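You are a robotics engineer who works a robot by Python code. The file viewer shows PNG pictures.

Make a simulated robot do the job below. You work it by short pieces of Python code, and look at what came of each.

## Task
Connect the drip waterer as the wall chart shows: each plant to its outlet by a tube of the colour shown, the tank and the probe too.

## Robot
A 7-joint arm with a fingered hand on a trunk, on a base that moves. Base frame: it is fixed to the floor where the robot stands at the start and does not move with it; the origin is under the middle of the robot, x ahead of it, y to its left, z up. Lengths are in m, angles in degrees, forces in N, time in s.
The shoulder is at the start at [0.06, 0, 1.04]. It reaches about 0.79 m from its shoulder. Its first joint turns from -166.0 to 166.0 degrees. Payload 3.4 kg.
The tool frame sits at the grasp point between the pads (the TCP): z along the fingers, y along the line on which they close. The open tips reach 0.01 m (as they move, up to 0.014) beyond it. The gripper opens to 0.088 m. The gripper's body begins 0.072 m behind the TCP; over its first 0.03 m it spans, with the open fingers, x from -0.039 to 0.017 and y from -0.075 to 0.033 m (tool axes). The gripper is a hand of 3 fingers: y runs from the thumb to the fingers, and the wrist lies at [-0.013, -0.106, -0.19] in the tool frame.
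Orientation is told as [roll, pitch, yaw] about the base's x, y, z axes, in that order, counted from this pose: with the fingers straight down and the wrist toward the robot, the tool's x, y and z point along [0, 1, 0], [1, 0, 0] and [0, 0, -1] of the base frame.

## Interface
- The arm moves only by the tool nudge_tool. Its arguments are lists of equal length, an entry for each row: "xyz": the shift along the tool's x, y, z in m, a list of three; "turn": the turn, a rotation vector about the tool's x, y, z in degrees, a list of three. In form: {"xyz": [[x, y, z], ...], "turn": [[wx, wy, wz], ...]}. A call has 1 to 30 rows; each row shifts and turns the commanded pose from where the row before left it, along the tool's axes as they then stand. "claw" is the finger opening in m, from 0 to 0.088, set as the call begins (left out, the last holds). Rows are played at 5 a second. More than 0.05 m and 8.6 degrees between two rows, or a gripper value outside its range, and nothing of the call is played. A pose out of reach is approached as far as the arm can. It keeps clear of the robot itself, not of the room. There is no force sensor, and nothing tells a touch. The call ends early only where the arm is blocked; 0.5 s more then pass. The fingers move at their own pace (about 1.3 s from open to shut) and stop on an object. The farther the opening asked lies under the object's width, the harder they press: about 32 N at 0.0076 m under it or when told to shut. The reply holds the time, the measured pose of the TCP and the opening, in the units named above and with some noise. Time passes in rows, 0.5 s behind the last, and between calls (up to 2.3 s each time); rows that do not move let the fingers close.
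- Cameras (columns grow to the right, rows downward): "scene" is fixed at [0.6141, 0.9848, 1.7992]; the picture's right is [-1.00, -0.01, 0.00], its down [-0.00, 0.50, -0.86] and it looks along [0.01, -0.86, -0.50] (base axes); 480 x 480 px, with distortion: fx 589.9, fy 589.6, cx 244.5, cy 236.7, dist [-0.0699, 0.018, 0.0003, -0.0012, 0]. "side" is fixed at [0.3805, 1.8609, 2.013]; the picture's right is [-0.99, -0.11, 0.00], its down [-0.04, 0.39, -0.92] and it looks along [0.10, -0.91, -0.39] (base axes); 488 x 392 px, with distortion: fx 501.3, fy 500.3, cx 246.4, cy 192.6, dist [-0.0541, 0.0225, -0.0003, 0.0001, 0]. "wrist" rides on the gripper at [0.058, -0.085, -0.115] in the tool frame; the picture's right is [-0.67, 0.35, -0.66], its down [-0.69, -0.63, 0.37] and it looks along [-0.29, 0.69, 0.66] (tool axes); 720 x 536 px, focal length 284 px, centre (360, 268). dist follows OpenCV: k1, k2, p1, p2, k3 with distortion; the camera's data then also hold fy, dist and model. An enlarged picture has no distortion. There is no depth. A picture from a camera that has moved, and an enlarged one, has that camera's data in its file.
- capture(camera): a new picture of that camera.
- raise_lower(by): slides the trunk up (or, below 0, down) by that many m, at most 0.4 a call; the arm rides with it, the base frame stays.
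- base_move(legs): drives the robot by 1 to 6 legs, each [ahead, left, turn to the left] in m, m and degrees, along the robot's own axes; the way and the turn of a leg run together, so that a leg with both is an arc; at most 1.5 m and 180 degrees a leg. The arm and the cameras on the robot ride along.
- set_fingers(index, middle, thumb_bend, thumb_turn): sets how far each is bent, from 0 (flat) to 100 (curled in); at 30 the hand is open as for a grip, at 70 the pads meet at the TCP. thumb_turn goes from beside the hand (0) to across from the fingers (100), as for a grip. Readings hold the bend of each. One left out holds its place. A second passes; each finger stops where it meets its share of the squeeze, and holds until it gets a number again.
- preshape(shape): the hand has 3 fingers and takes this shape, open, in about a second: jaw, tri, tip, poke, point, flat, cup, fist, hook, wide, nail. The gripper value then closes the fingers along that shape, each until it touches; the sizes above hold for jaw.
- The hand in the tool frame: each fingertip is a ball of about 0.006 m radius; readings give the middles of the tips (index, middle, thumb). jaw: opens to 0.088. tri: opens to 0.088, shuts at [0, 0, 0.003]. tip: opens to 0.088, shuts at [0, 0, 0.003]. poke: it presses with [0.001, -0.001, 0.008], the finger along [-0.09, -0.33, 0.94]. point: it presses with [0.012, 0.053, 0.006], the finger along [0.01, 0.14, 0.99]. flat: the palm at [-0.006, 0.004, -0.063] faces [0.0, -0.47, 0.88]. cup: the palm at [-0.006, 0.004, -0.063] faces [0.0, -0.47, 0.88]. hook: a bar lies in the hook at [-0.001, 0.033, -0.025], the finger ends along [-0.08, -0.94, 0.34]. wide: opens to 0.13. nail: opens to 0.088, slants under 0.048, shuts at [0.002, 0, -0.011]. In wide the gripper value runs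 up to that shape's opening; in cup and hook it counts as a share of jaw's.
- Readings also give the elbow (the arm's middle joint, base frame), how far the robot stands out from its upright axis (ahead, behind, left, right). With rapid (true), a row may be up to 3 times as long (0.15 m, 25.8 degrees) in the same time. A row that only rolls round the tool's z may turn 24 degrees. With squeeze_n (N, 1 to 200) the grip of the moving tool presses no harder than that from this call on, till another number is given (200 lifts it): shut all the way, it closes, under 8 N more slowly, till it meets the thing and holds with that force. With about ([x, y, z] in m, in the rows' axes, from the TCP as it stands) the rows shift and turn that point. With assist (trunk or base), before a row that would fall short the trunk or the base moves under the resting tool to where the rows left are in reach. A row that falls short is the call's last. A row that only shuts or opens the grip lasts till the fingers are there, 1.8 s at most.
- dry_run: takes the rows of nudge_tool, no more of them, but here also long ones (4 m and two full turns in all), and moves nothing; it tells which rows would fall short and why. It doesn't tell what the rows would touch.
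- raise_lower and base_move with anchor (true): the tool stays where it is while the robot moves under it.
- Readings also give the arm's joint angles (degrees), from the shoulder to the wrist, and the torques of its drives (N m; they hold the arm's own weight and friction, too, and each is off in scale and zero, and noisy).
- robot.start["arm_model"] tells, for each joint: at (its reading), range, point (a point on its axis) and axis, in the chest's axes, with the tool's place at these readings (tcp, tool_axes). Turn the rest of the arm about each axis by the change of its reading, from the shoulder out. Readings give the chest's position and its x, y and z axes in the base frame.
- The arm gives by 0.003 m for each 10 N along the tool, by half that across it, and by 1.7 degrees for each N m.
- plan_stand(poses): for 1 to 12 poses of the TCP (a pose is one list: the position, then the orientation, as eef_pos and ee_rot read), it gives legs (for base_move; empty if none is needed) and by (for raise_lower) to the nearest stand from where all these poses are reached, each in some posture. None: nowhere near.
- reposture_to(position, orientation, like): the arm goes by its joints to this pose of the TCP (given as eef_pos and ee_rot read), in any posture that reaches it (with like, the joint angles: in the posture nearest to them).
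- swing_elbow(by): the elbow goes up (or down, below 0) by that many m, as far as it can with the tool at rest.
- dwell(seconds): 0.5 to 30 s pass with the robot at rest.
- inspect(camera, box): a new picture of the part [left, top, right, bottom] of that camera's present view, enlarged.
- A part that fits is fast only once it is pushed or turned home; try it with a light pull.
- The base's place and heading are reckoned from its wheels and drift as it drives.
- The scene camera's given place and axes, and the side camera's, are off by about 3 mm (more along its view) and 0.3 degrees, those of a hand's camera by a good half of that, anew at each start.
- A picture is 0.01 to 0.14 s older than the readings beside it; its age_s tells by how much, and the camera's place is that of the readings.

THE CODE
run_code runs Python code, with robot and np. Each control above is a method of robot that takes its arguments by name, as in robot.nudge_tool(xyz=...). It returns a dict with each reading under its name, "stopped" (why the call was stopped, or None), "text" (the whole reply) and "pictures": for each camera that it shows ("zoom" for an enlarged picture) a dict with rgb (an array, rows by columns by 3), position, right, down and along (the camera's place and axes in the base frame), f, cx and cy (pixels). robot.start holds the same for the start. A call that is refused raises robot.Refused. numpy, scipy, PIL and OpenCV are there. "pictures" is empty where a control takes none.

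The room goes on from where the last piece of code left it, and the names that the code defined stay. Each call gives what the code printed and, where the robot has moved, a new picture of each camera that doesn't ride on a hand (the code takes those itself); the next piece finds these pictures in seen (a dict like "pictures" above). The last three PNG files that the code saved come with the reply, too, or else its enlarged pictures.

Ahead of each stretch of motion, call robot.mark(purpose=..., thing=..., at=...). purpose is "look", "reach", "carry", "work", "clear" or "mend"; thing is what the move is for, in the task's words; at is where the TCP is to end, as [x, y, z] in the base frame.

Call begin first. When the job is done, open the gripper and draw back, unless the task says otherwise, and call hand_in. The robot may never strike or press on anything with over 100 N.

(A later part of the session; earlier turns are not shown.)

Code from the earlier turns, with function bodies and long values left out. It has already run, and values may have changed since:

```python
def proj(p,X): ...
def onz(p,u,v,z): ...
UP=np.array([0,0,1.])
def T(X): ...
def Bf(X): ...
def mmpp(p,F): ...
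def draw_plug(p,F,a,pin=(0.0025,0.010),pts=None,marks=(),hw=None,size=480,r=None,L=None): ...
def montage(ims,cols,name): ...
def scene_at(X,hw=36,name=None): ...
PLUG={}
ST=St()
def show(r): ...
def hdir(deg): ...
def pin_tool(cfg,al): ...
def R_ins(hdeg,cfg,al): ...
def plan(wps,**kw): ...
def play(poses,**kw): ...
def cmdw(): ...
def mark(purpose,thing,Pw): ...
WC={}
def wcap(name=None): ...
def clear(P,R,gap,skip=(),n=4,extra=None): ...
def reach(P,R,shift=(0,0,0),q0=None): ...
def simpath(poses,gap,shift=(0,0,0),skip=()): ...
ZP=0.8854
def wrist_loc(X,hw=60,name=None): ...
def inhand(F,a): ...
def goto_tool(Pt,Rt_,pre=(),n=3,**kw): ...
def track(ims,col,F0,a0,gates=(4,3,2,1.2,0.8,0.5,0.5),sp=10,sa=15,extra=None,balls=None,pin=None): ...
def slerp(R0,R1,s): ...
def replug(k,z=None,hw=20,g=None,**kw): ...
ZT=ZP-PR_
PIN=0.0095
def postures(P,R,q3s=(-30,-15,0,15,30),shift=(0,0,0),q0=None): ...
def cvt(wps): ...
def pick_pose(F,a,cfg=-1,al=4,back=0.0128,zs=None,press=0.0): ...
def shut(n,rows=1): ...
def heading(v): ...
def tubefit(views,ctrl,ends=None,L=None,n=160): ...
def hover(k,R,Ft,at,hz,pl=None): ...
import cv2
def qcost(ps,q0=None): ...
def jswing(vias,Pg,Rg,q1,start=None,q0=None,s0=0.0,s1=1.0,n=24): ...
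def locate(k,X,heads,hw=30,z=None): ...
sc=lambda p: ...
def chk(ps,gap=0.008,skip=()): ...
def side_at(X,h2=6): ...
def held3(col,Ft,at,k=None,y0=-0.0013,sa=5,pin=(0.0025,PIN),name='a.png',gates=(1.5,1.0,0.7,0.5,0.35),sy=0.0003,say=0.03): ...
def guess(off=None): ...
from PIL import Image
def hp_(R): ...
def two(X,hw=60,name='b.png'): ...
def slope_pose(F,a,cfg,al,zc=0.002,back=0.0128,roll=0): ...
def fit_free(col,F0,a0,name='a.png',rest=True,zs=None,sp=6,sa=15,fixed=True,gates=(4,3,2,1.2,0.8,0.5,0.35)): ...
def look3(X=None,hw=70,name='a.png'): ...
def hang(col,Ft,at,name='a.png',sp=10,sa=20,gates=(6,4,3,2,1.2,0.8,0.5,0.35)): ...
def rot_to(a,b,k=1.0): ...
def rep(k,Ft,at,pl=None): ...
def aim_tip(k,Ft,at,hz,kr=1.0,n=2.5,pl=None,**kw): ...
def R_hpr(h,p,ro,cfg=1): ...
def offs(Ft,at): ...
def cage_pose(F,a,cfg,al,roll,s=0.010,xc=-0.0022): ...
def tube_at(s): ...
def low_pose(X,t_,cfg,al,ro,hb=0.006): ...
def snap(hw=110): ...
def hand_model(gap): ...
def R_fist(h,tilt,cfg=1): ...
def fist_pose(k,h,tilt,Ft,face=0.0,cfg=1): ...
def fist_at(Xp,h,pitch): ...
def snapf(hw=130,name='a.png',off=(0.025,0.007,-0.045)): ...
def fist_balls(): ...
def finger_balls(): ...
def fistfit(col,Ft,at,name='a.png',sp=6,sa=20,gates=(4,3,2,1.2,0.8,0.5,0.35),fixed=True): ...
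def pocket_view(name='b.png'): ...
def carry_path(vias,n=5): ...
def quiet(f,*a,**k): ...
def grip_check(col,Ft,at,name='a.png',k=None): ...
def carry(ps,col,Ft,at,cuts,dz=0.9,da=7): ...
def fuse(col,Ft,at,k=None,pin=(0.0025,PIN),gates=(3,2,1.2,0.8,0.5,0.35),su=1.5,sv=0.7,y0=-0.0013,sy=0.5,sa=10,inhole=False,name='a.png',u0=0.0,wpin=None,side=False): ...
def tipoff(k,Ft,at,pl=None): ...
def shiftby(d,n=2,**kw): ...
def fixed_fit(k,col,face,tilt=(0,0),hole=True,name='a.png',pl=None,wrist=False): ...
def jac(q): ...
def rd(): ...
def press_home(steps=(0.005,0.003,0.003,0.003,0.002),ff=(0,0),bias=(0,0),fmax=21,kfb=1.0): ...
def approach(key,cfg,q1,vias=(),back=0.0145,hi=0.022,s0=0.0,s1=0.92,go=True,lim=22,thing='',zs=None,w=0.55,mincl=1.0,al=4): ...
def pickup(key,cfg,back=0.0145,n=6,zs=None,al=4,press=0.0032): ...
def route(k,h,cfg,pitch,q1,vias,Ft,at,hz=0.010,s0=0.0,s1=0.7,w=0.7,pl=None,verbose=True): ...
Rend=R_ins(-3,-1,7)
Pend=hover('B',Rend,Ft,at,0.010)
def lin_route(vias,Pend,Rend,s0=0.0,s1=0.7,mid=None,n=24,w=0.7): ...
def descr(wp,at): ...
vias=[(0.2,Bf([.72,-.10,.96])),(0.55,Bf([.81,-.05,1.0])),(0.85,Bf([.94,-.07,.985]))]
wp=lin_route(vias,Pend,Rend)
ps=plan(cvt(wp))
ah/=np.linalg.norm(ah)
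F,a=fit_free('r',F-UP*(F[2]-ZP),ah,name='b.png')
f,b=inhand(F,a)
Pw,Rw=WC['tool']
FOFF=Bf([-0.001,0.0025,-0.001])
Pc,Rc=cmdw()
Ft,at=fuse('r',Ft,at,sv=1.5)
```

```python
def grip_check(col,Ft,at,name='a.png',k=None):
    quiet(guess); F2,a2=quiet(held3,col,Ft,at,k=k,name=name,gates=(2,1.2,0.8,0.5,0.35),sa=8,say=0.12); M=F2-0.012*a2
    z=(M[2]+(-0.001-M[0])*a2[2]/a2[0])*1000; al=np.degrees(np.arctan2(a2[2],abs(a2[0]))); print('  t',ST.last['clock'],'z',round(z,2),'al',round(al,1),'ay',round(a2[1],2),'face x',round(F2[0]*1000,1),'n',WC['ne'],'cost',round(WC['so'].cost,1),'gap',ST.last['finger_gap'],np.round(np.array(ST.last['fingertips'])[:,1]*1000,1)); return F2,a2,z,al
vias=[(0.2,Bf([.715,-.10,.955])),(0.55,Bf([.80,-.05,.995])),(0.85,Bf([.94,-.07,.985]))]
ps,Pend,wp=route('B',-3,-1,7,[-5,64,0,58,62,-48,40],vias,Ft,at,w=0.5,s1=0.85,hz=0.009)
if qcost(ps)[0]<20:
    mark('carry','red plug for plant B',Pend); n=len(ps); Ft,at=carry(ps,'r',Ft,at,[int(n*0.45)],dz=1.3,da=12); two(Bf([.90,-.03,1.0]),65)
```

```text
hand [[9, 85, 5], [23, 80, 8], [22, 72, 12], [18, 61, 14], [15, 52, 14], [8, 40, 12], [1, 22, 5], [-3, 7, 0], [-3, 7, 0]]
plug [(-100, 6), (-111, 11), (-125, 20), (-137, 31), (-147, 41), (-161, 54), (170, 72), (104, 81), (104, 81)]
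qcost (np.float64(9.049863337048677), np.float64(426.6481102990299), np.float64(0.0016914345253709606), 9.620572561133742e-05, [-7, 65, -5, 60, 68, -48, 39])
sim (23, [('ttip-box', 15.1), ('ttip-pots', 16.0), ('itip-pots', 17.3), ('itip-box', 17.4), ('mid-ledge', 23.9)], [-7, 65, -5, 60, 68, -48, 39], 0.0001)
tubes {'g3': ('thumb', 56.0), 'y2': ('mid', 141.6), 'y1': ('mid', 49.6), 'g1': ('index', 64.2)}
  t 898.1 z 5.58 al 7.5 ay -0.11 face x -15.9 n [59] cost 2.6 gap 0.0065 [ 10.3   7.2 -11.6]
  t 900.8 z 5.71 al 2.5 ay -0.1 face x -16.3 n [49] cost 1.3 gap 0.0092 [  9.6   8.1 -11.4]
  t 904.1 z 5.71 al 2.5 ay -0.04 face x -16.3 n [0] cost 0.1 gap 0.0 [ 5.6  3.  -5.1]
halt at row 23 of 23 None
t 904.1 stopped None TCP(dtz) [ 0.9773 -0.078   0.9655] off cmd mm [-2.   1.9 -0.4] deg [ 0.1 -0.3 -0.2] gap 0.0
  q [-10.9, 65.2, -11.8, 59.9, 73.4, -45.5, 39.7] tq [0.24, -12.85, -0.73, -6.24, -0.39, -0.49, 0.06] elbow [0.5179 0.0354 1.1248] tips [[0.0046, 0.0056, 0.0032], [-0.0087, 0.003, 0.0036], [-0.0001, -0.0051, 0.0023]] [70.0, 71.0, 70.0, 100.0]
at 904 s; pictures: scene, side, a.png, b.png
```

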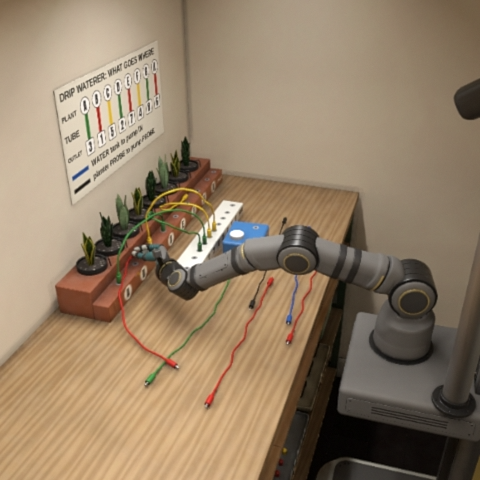

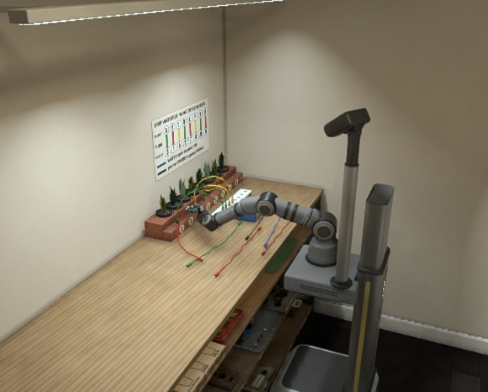

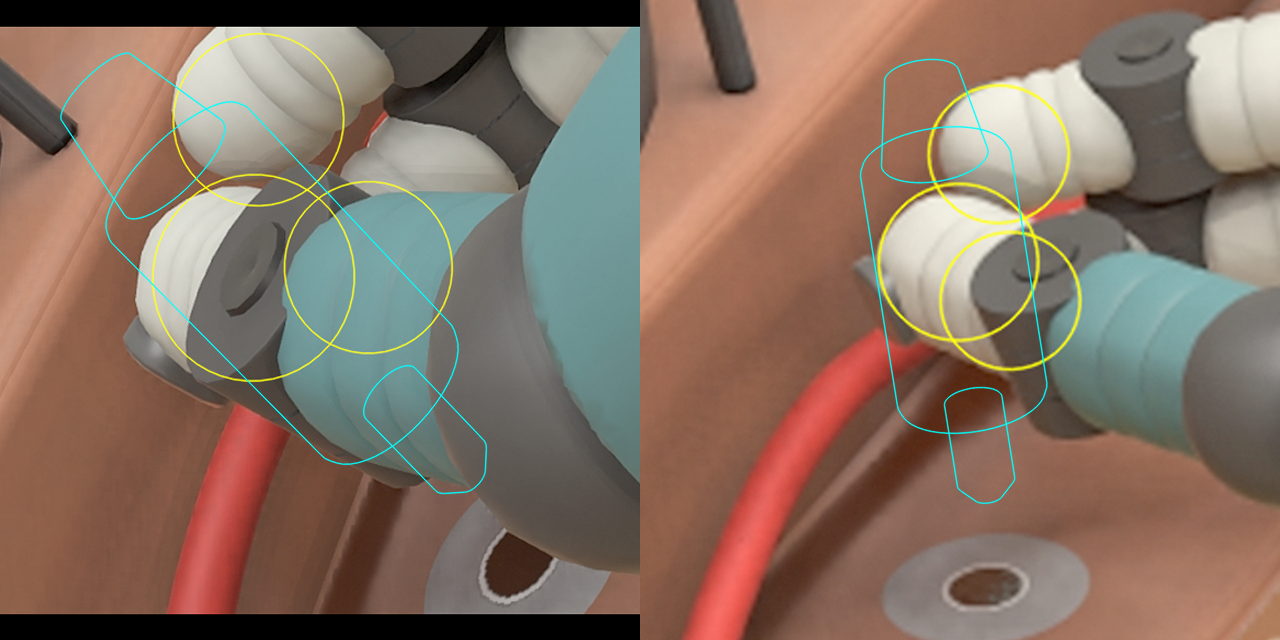

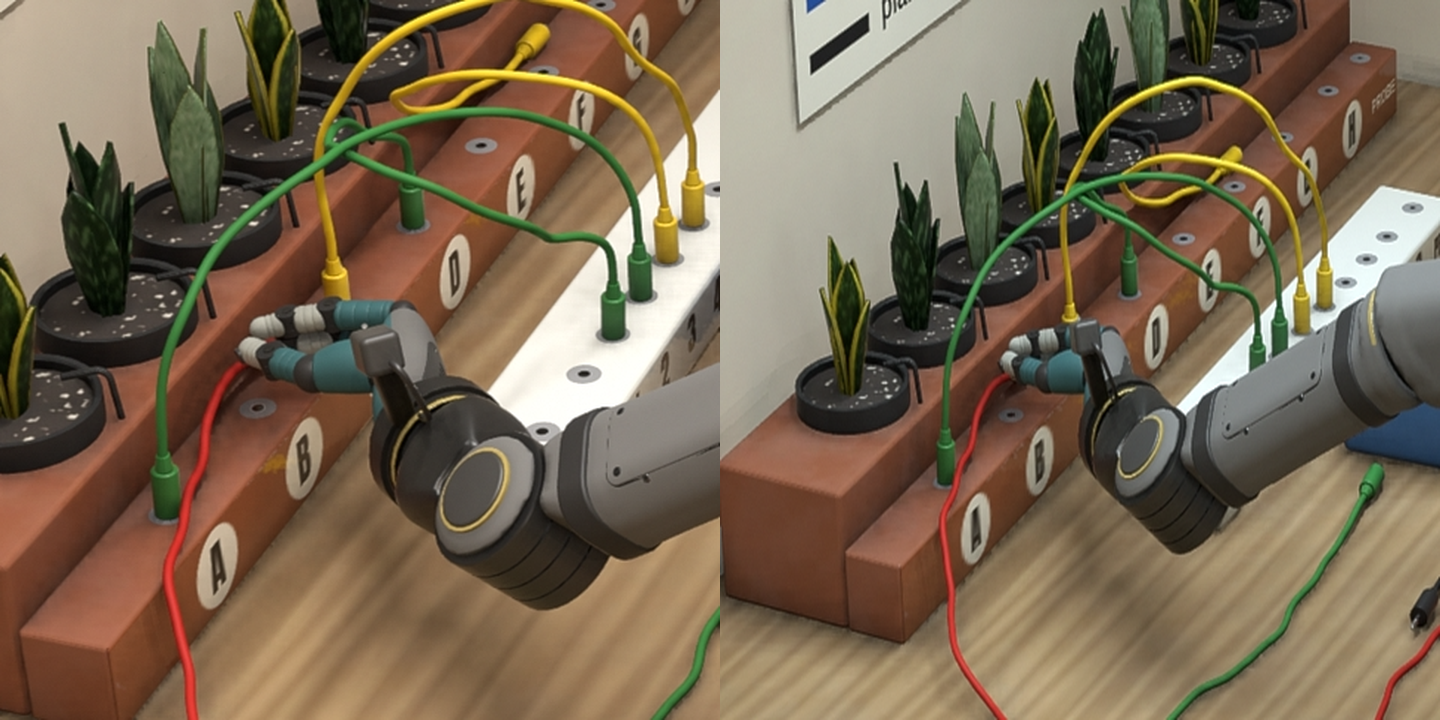

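```python
Pc,Rc=cmdw(); mark('mend','red plug for plant B',WC['tool'][0]-hdir(-3)*0.09+UP*0.02)
r=play(plan([(Pc-hdir(-3)*0.04+UP*0.008,Rc,2),(Pc-hdir(-20)*0.10+UP*0.025,R_ins(0,-1,22),3)]),claw=0.023,squeeze_n=20); guess()
wcap('c.png'); two(Bf([.90,.02,.92]),75); two(Bf([.98,-.11,.94]),25,'a.png')
```

```text
t 906.0 stopped None TCP(dtz) [ 0.8865 -0.0436  0.9915] off cmd mm [1.1 2.1 0.6] deg [-0.2 -0.2 -0.1] gap 0.0208
  q [-17.0, 37.4, -10.6, 94.8, 77.3, -43.1, 29.4] tq [0.03, -10.5, -0.22, -5.86, -0.26, -0.62, 0.01] elbow [0.4495 0.0426 1.229 ] tips [[0.0048, 0.017, 0.0033], [-0.0091, 0.0165, 0.0032], [0.0, -0.0183, 0.0034]] [60.0, 60.0, 61.0, 100.0]
loc ['B', 'T', 'E', '7', '8', 'F', 'PR'] cost 1.7 tool-reading mm [-2.1  0.8 -2. ] tool-cmd [-1.   2.9 -1.4] sd [0.35 0.2  0.26] rot [ 0.03 -0.15 -0.07]
at 906 s; pictures: scene, side, c.png, b.png, a.png
```

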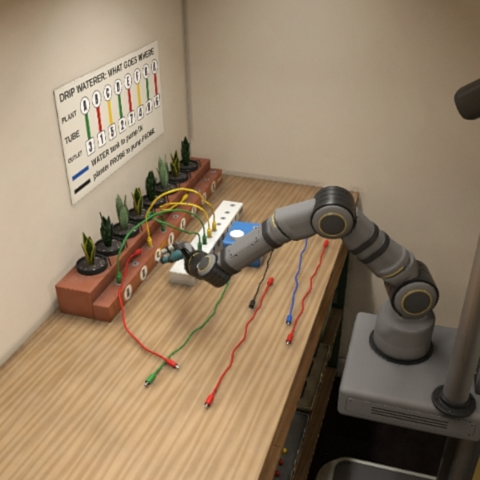

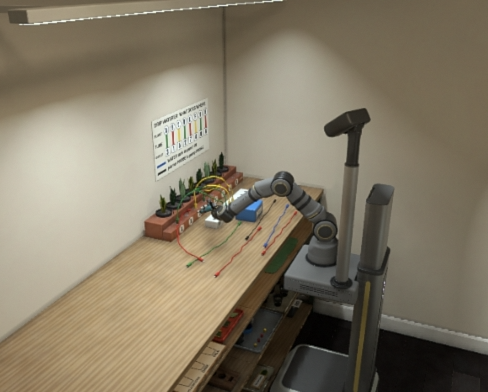

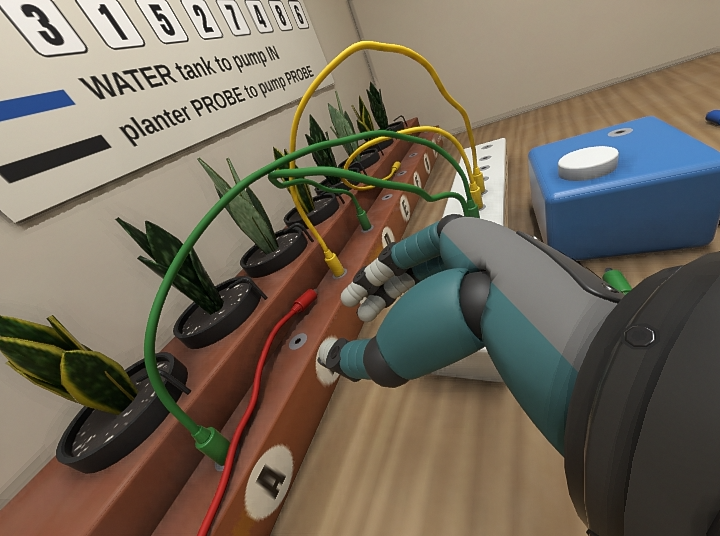

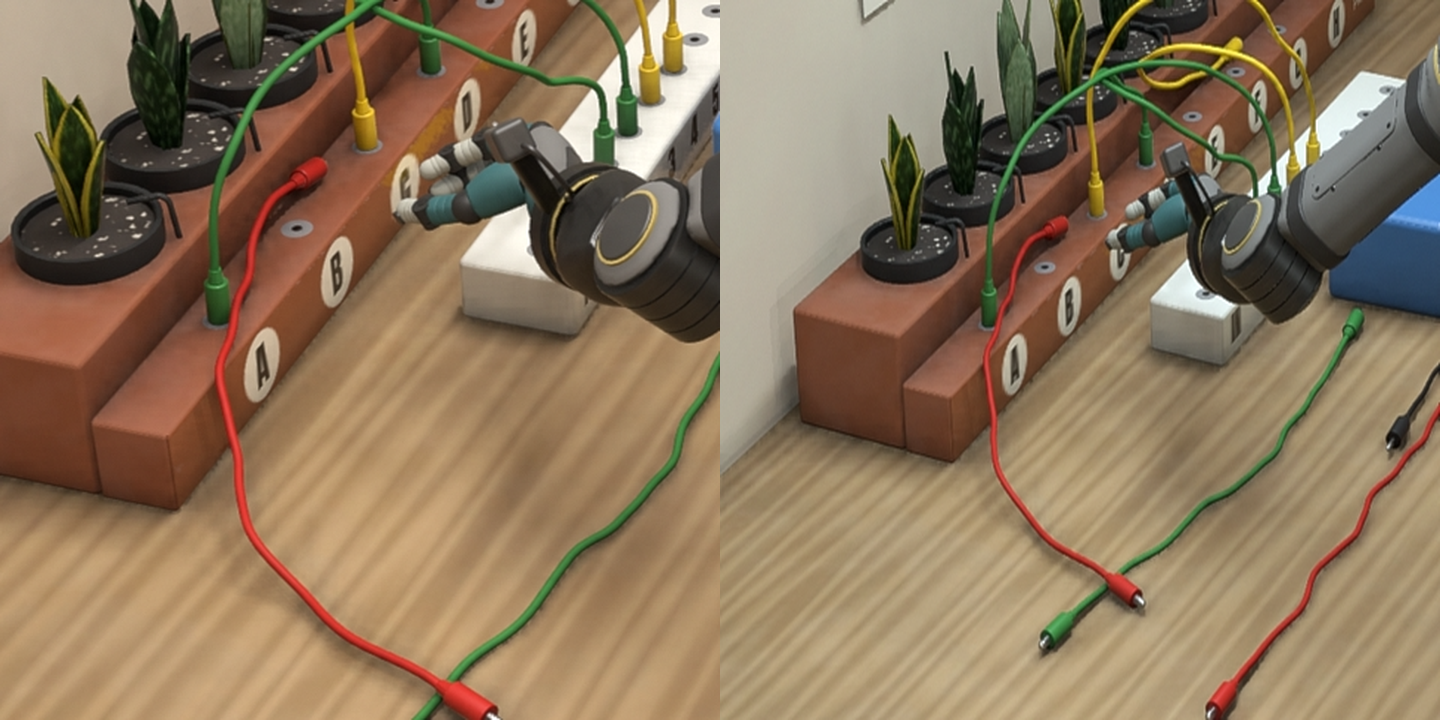

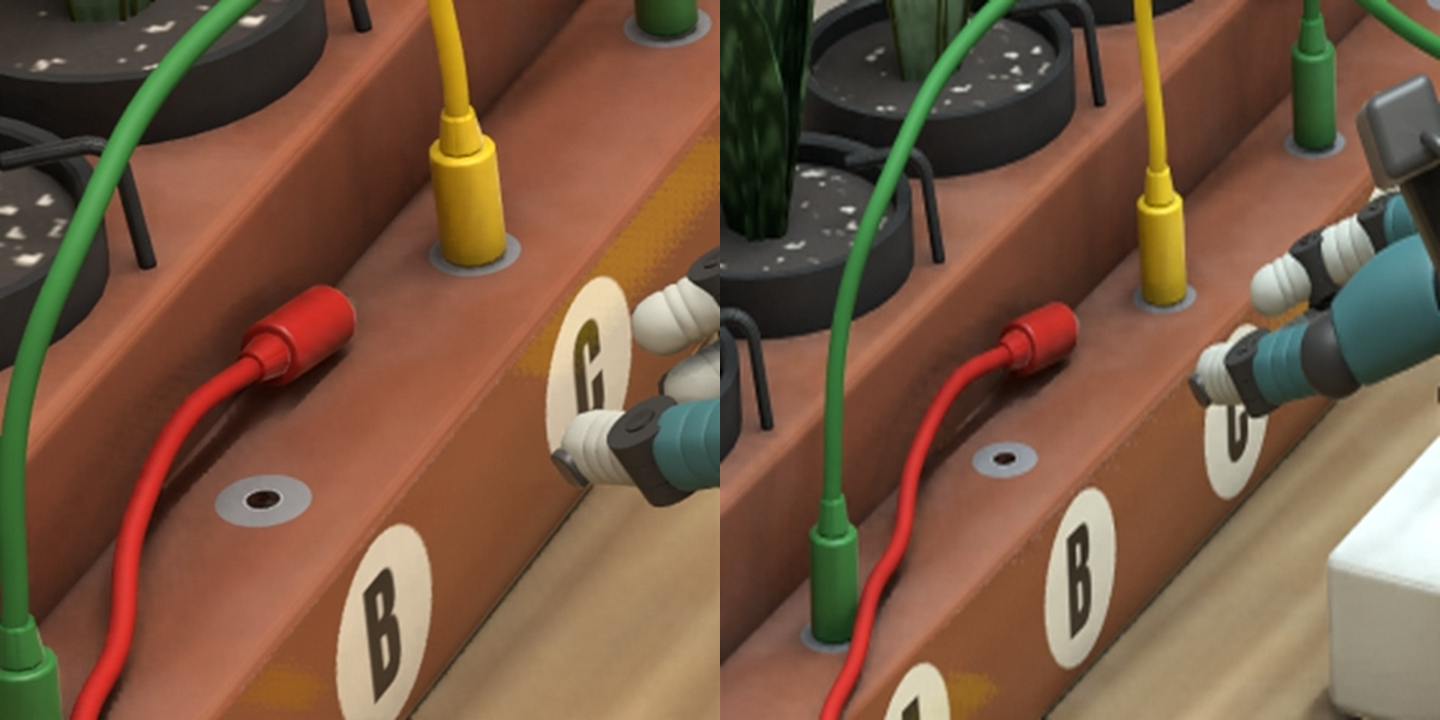

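```python
sp_=sc(robot.capture(camera='scene')['pictures']['scene']); X=onz(sp_,172,364,ZP+0.002); print(T(X)); two(X,26)
X2=onz(sp_,151,379,ZP); ims=[locate('g2a',X2,[80,95,110],hw=8),replug('r2a',hw=14)]
p=scene_at(X,14); F,a,u=track([p],'r',X+0.012*hdir(155),hdir(155),gates=(5,3,2,1.2,0.8,0.6),sp=20,sa=30,extra=lambda F,a:[(F[2]-0.0065*np.sqrt(1-a[2]**2)-ZT)/0.0003],pin=(0.0025,PIN))
print(T(F),heading(a),np.degrees(np.arcsin(-a[2])),WC['ne']); PLUG['r1a']=(F,a); ims.append(draw_plug(p,F,a,pts=u[0],size=320,pin=(0.0025,PIN))); montage(ims,3,'a.png')
for cfg in (1,-1):
    Pk,Rk=pick_pose(F,a,cfg=cfg,al=4,back=0.011); print(cfg,T(Pk),reach(Pk,Rk)[0],[np.round(q).astype(int).tolist() for q in postures(Pk,Rk,q3s=(0,))[:4]])
```

```text
[0.7549 0.2185 0.8874]
g2a [0.7835 0.2886 0.8855] yaw 84.1 pitch 0.3 [138] 9.6
r2a [0.6386 0.3111 0.8854] yaw 88.5 pitch 0.2 [135] 6.7
[0.7453 0.2222 0.8854] 157.95408862036507 3.3908043888314268 [172]
1 [0.7538 0.2188 0.8903] 0.481 [[-14, 42, 0, 81, 46, 47, -82], [-14, 42, 0, 81, -134, -47, 98]]
-1 [0.7575 0.2173 0.8901] 0.614 []
at 906 s; pictures: b.png, a.png
```

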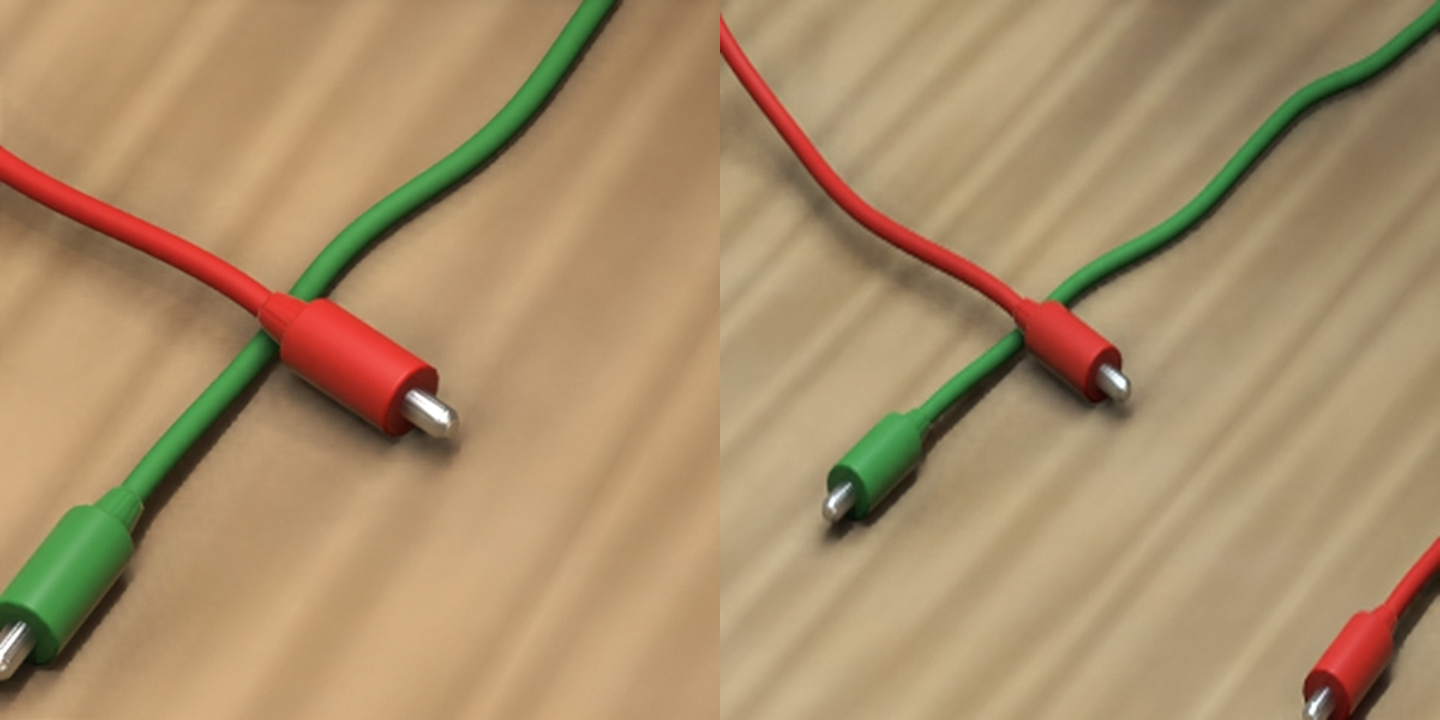

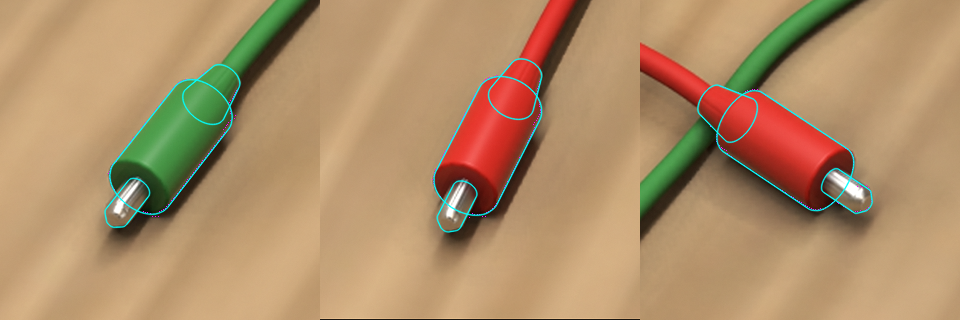

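```python
from scipy import ndimage as ndi
def colmask(rgb,col):
    r,g,b=[np.asarray(rgb)[...,i].astype(float) for i in range(3)]
    return {'r':(r>2.15*g)&(r>2.15*b)&(r>70),'g':(g>1.3*r)&(g>1.35*b)&(g>45),'y':(r>2.3*b)&(g>1.9*b)&(g>0.68*r)&(r>90),'b':(b>1.7*r)&(b>1.25*g)&(b>60),'k':(r<62)&(g<62)&(b<62)}[col]
def tube_pts(p,col,Y,rad=0.012,n=30):
    m=colmask(p['rgb'],col); dt=ndi.distance_transform_edt(m); mm=mmpp(p,Y[len(Y)//2]); rid=(dt>=ndi.maximum_filter(dt,3)-0.35)&(dt>1.3/mm)&(dt<3.6/mm); v,u=np.nonzero(rid); P=np.c_[u,v].astype(float)
    if len(P)==0: return P
    U=proj(p,Y); D=np.linalg.norm(P[:,None]-U[None],axis=2); i=D.argmin(1); ok=(D.min(1)<rad*1000/mm)&(i>0)&(i<len(Y)-1); P,i=P[ok],i[ok]; o=np.argsort(i); return P[o[np.linspace(0,len(o)-1,min(n,len(o))).astype(int)]] if len(o) else P
def tube_local(col,Y,name='a.png',rad=0.012,k=5):
    X=Y[len(Y)//2]; vs=[wrist_loc(X,260),scene_at(X,30),side_at(X,18)]; Yd=np.array([np.interp(np.linspace(0,len(Y)-1,40),np.arange(len(Y)),Y[:,i]) for i in range(3)]).T
    views=[(p,tube_pts(p,col,Yd,rad)) for p in vs]; print([len(v[1]) for v in views]); Y2=tubefit(views,Yd[np.linspace(0,39,k).astype(int)],n=60); ims=[]
    for p,pts in views:
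        im=np.asarray(p['rgb']).copy()
        for u,v in proj(p,Y2): cv2.circle(im,(int(u),int(v)),1,(0,255,255),-1)
        for u,v in pts: cv2.circle(im,(int(u),int(v)),2,(255,255,255),-1)
        ims.append(np.asarray(Image.fromarray(im).resize((int(im.shape[1]*536/im.shape[0]),536))))
    Image.fromarray(np.hstack(ims)).save(name); return Y2
sp_=sc(robot.capture(camera='scene')['pictures']['scene'])
Yg=np.array([onz(sp_,u,v,z) for u,v,z in ((163,359,.889),(152,353.5,.892),(143,347,.897),(134,339,.902),(127,331,.907))]); print(T(Yg))
Xh=Yg[2]; th=Yg[1]-Yg[3]; th/=np.linalg.norm(th); _,Rh=slope_pose(Xh,th,1,-8); Pa=Xh-Rh[:,2]*0.04; q1=postures(Pa,Rh,q3s=(0,),q0=[-14,45,0,70,46,55,-85])[0]; print(hp_(Rh),np.round(q1))
wp=jswing([(0.35,Bf([.82,.04,1.0])),(0.85,Pa+UP*0.025)],Pa,Rh,q1,s0=0.05,s1=0.92); ps=plan(cvt([(P,R,0.55) for P,R,_ in wp])); chk(ps,0.03)
if qcost(ps)[0]<22 and simpath(ps,0.03)[1][0][1]>5:
    mark('mend','red tube for plant B',Xh); r=play(ps,claw=0.028); guess(); Yl=tube_local('r',Yg); print(np.round(T(Yl[::8]),4))
```

```text
[[0.7798 0.2107 0.889 ]
 [0.8096 0.204  0.892 ]
 [0.8358 0.1948 0.897 ]
 [0.8648 0.1804 0.902 ]
 [0.8902 0.1642 0.907 ]]
[-23, 73, 0, -23] [-15.  39.   0.  77.  37.  34. -83.]
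qcost (np.float64(5.443260062361631), np.float64(388.8053245233077), np.float64(0.8642765981051104), 9.941884926866776e-05, [-3, 40, 17, 76, 18, 32, -73])
sim (26, [('mtip-table', 50.5), ('mid-table', 56.1), ('mid-pump', 58.4), ('mtip-pump', 59.6), ('itip-pump', 72.2)], [-3, 40, 17, 76, 18, 32, -73], 0.0001)
tubes {'g3': ('itip', 84.1), 'y2': ('mid', 177.8), 'y1': ('itip', 121.5), 'g1': ('mid', 106.5)}
t 911.7 stopped None TCP(dtz) [0.8278 0.1998 0.9371] off cmd mm [2.1 2.8 0.9] deg [-0.2  0.2 -0.2] gap 0.025
  q [-6.2, 40.7, 12.7, 74.3, 22.0, 33.0, -74.3] tq [0.09, -10.53, 1.35, -7.38, 0.15, -0.38, 0.11] elbow [0.4668 0.0245 1.2204] tips [[0.0055, 0.0201, 0.0044], [-0.0095, 0.02, 0.0033], [-0.0002, -0.02, 0.0033]] [57.0, 57.0, 59.0, 100.0]
loc [] cost 0 tool-reading mm [ 0.7 -0.9 -0. ] tool-cmd [2.8 2.  0.9] sd [1. 1. 1.] rot [0. 0. 0.]
[30, 30, 30]
cost 10.5 L 0.137
[[0.7708 0.2109 0.8851]
 [0.7878 0.2035 0.8866]
 [0.8056 0.1979 0.8864]
 [0.8234 0.1923 0.8859]
 [0.8404 0.1852 0.8862]
 [0.8563 0.176  0.8878]
 [0.8715 0.1655 0.889 ]
 [0.8866 0.1549 0.8883]]
at 912 s; pictures: scene, side, a.png
```

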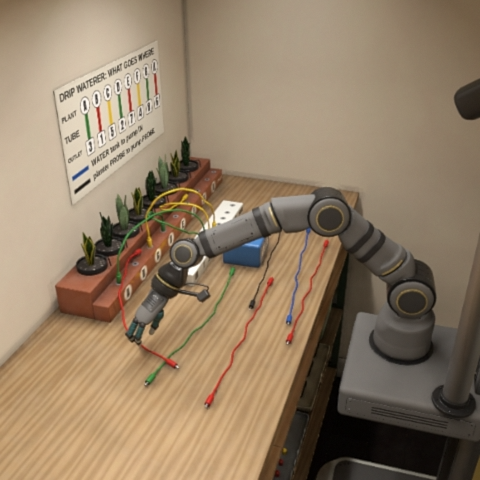

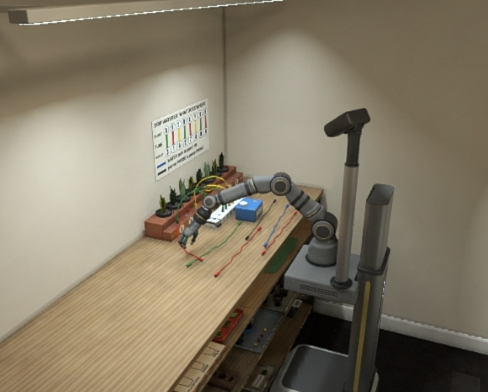

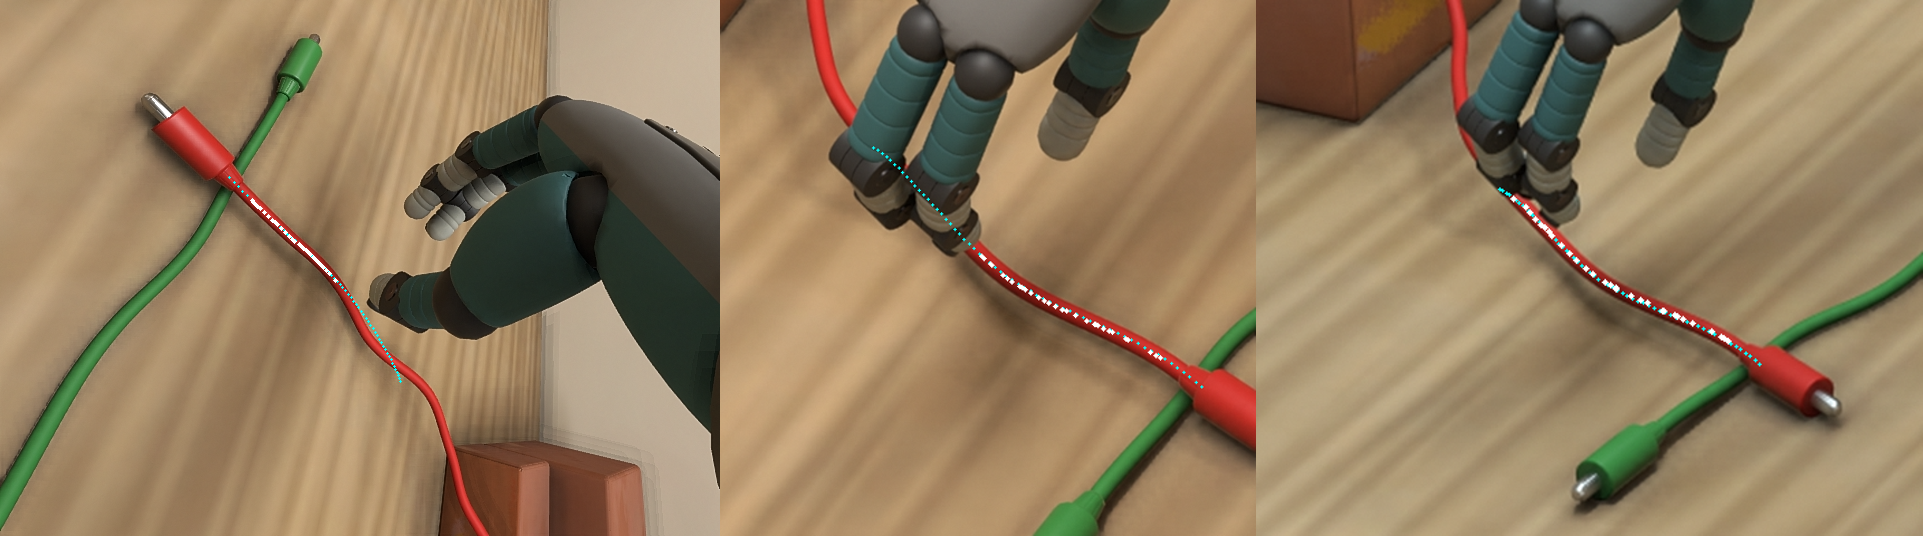

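```python
X=Yg[2]; vs=[wrist_loc(X,260),scene_at(X,30),side_at(X,18)]; sp_=sc(robot.capture(camera='scene')['pictures']['scene'])
k1=np.asarray(vs[1]['rgb']).shape[0]/536; k2=np.asarray(vs[2]['rgb']).shape[0]/536
s2=scene_at(Bf([.93,.11,.905]),30); Yi=np.array([Bf(v) for v in ([.824,.192,.886],[.857,.176,.887],[.89,.155,.889],[.915,.13,.897],[.935,.10,.91],[.952,.07,.926],[.965,.04,.933])])
Yd=np.array([np.interp(np.linspace(0,6,60),np.arange(7),Yi[:,i]) for i in range(3)]).T
views=[(vs[0],np.array([(330,274),(350,300),(368,338),(385,360),(405,372),(428,390),(440,415),(450,450),(462,490),(480,530)],float)),(s2,tube_pts(s2,'r',Yd,0.02)),(vs[2],np.array([(1475-1256,150),(1462-1256,105),(1459-1256,50),(1455-1256,10),(1560-1256,240),(1600-1256,278)])*k2)]
Yl=tubefit(views,Yi,n=60); ims=[]
for p,pts in views:
    im=np.asarray(p['rgb']).copy()
    for u,v in proj(p,Yl): cv2.circle(im,(int(u),int(v)),1,(0,255,255),-1)
    for u,v in pts: cv2.circle(im,(int(u),int(v)),2,(255,255,255),-1)
    ims.append(np.asarray(Image.fromarray(im).resize((int(im.shape[1]*536/im.shape[0]),536))))
Image.fromarray(np.hstack(ims)).save('a.png'); print(np.round(T(Yl[::5]),4))
i=int(np.argmax(Yl[:,2]>ZT+0.019)); Xh=Yl[i]; th=Yl[i-3]-Yl[i+3]; th/=np.linalg.norm(th); print(i,T(Xh),T(th))
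for al in (0,15):
  for ro in (-15,0,15):
    _,Rh=slope_pose(Xh,th,1,al,roll=ro); Ph=Xh-Rh@np.array([-0.002,0,0.001]); print(al,ro,hp_(Rh),reach(Ph,Rh)[0],clear(Ph,Rh,0.022,n=3))
```

```text
cost 11.5 L 0.253
[[0.8028 0.1872 0.8831]
 [0.8242 0.1909 0.8865]
 [0.8414 0.1841 0.8861]
 [0.8569 0.1724 0.8852]
 [0.873  0.1615 0.8872]
 [0.8907 0.1542 0.8936]
 [0.907  0.1441 0.9002]
 [0.9195 0.1263 0.9039]
 [0.9309 0.1062 0.9081]
 [0.9435 0.0886 0.9152]
 [0.9558 0.0717 0.9227]
 [0.9659 0.0526 0.927 ]]
29 [0.904  0.1467 0.8991] [-0.7397  0.6114 -0.2813]
0 -15 [4, 68, 14, -35] 0.512 [('mtip-table', 18.2), ('mid-table', 25.3), ('mtip-ledge', 46.5)]
0 0 [-40, 74, 0, -40] 0.541 [('mtip-table', 13.8), ('mid-table', 19.2), ('mtip-ledge', 45.2)]
0 15 [-83, 68, -14, -44] 0.581 [('mtip-table', 9.6), ('mid-table', 12.8), ('mtip-ledge', 44.0)]
15 -15 [47, 75, 14, -35] 0.55 [('mtip-table', 16.3), ('mid-table', 23.6), ('mid-ledge', 45.9)]
15 0 [-40, 89, 0, -40] 0.575 [('mtip-table', 11.9), ('mid-table', 17.3), ('mid-ledge', 44.8)]
15 15 [-126, 75, -14, -44] 0.61 [('mtip-table', 7.7), ('mid-table', 11.0), ('mid-ledge', 42.9)]
at 912 s; pictures: a.png
```

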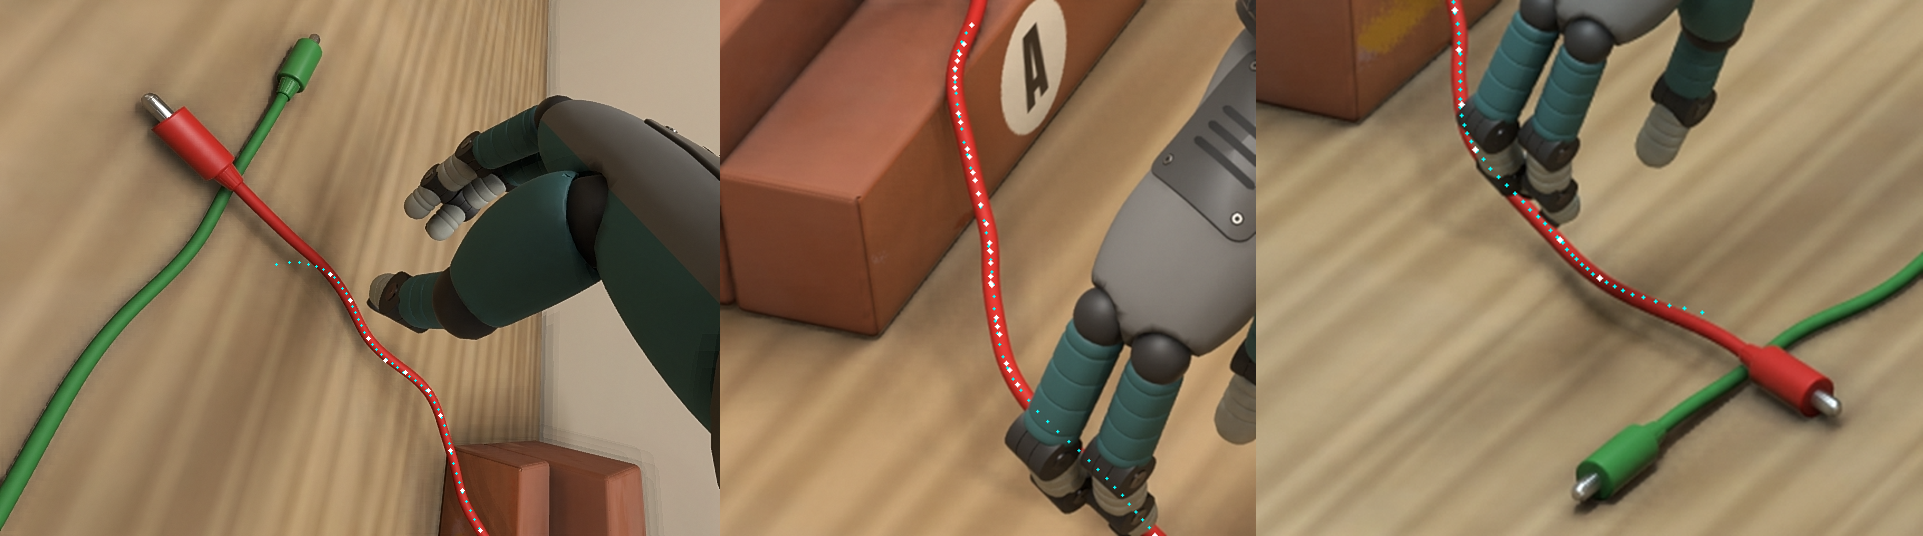

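```python
_,Rh=slope_pose(Xh,th,1,0); Ph=Xh-Rh@np.array([-0.002,-0.001,0.002]); mark('mend','red tube for plant B',Ph)
r=quiet(goto_tool,Ph,Rh,pre=[(Ph-Rh[:,2]*0.03,Rh,5)],n=3,claw=0.024); quiet(guess); Pw,Rw=WC['tool']
Yl2=tube_local('r',Yl[17:43],name='c.png',k=4); L=(Yl2-Pw)@Rw; j=np.abs(L[:,0]+0.002).argmin(); print('tube in hand',np.round(L[j]*1000,1))
e=L[j]-np.array([L[j][0],-0.001,0.0025])
if np.linalg.norm(e)<0.008:
    if np.linalg.norm(e)>0.001: shiftby(Rw@e,1.5)
    r=shut(7,2); r=robot.dwell(seconds=0.5); ST.last=r; r=shiftby(UP*0.02+hdir(138)*0.012,3); show(r); quiet(guess); look3(None,90)
```

```text
[30, 30, 30]
cost 25.5 L 0.104
tube in hand [-1.7 -1.3  1.4]
t 916.5 stopped None TCP(dtz) [0.905  0.1486 0.9023] off cmd mm [ 1.7  2.  -0.2] deg [ 0.1  0.1 -0.1] gap 0.0001
  q [-8.6, 57.4, 3.1, 51.2, 19.3, 35.0, -59.0] tq [0.27, -12.72, 0.87, -7.24, 0.11, -0.44, 0.05] elbow [0.5051 0.035  1.1543] tips [[0.0041, 0.0029, 0.0043], [-0.0104, 0.0031, 0.0049], [0.0001, -0.0072, 0.0046]] [70.0, 70.0, 70.0, 100.0]
t 918.5 stopped None TCP(dtz) [0.8967 0.1567 0.9218] off cmd mm [ 2.3  2.1 -0.7] deg [ 0.1  0.1 -0.1] gap 0.0001
  q [-9.9, 53.4, 2.5, 54.3, 18.7, 35.4, -57.2] tq [0.21, -12.79, 0.76, -6.72, 0.12, -0.29, 0.12] elbow [0.498  0.0408 1.169 ] tips [[0.0041, 0.0029, 0.0043], [-0.0095, 0.0042, 0.0047], [0.0003, -0.0059, 0.0043]] [69.0, 70.0, 70.0, 100.0]
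at 919 s; pictures: scene, side, c.png, a.png
```

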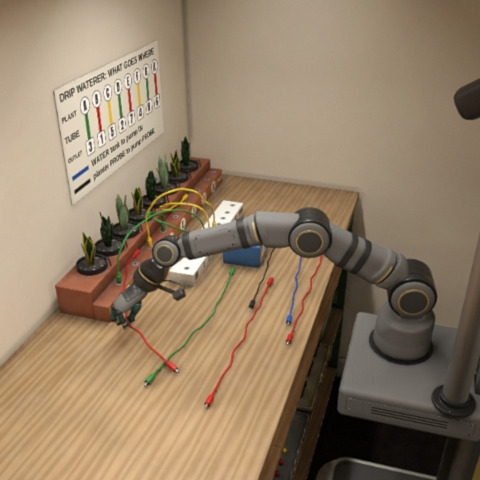

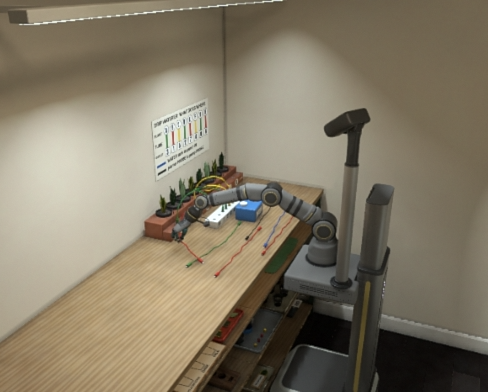

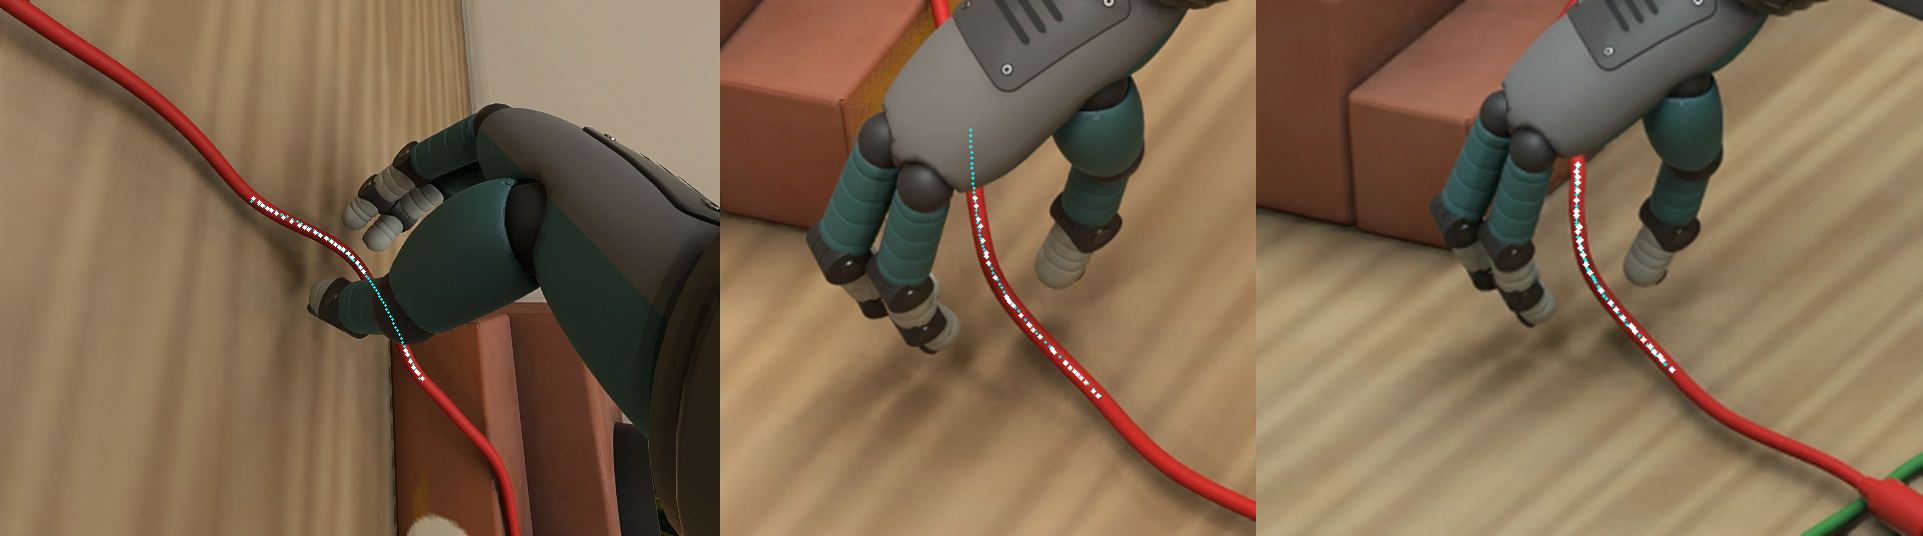

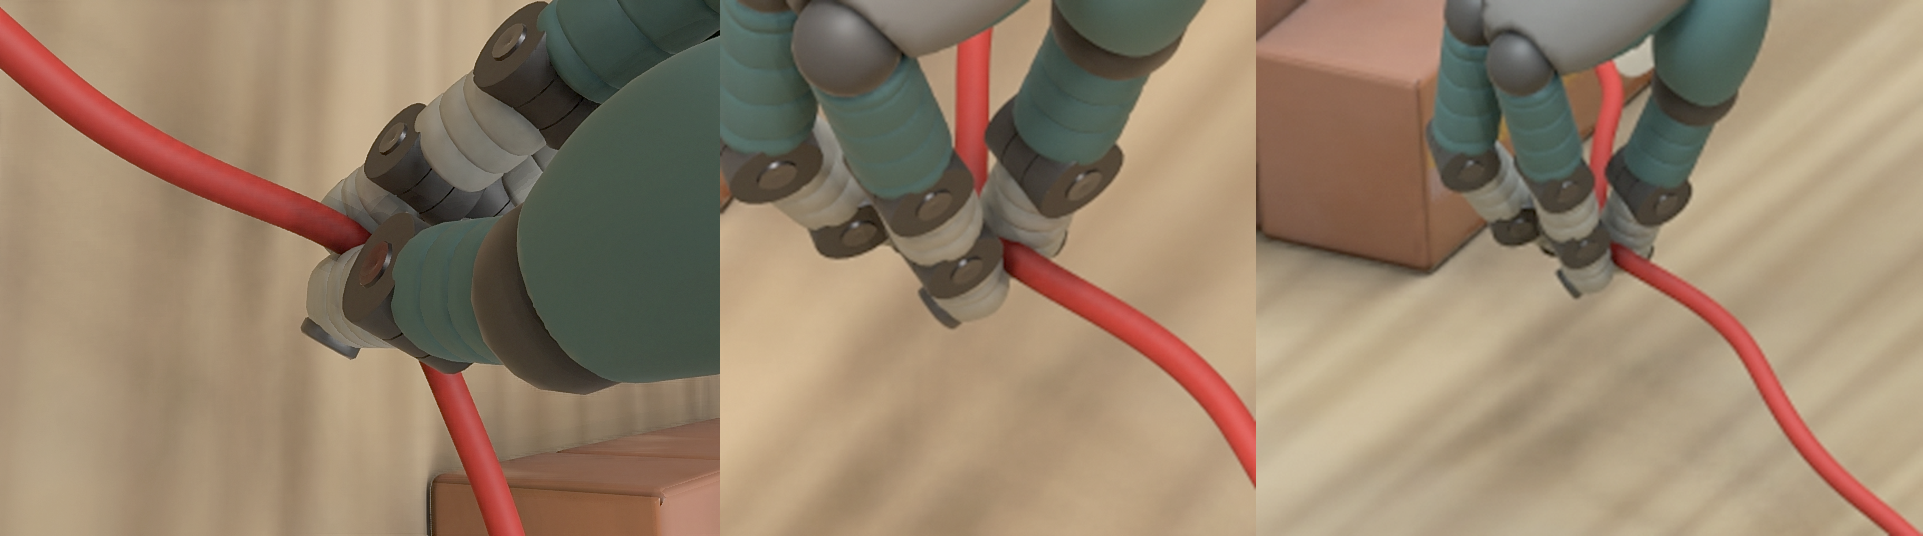

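```python
R1=R_ins(-42,1,82); wp=[(Bf([.865,.185,.975]),R1,3),(Bf([.80,.235,1.045]),R1,4),(Bf([.765,.27,1.01]),R1,3)]
ps=plan(cvt(wp)); chk(ps,0.0); mark('mend','red tube for plant B',wp[-1][0]); r=play(ps); quiet(guess); two(Bf([.84,.17,.92]),85)
```

```text
qcost (np.float64(4.087724512475276), np.float64(125.44841833169127), np.float64(35.4), 6.60283596978723e-05, [-27, 28, -2, 79, 13, 37, -33])
sim (12, [('mtip-table', 44.1), ('mid-table', 48.7), ('mid-ledge', 61.6), ('mtip-ledge', 61.9), ('palm-table', 190.9)], [-27, 28, -2, 79, 13, 37, -33], 0.0001)
tubes {'g3': ('mtip', 153.0), 'y2': ('wrist', 330.6), 'y1': ('wrist', 247.9), 'g1': ('wrist', 270.0)}
t 921.4 stopped None TCP(dtz) [0.7677 0.2687 1.013 ] off cmd mm [1.7 1.1 2. ] deg [ 0.1  0.  -0.3] gap 0.0001
  q [-26.9, 28.4, -1.0, 77.8, 12.3, 37.2, -31.9] tq [-0.01, -10.38, 0.58, -6.98, 0.09, -0.54, 0.07] elbow [0.4066 0.0662 1.258 ] tips [[0.0041, 0.0029, 0.0043], [-0.0095, 0.0042, 0.0047], [0.0003, -0.0059, 0.0043]] [69.0, 70.0, 70.0, 100.0]
at 922 s; pictures: scene, side, b.png
```

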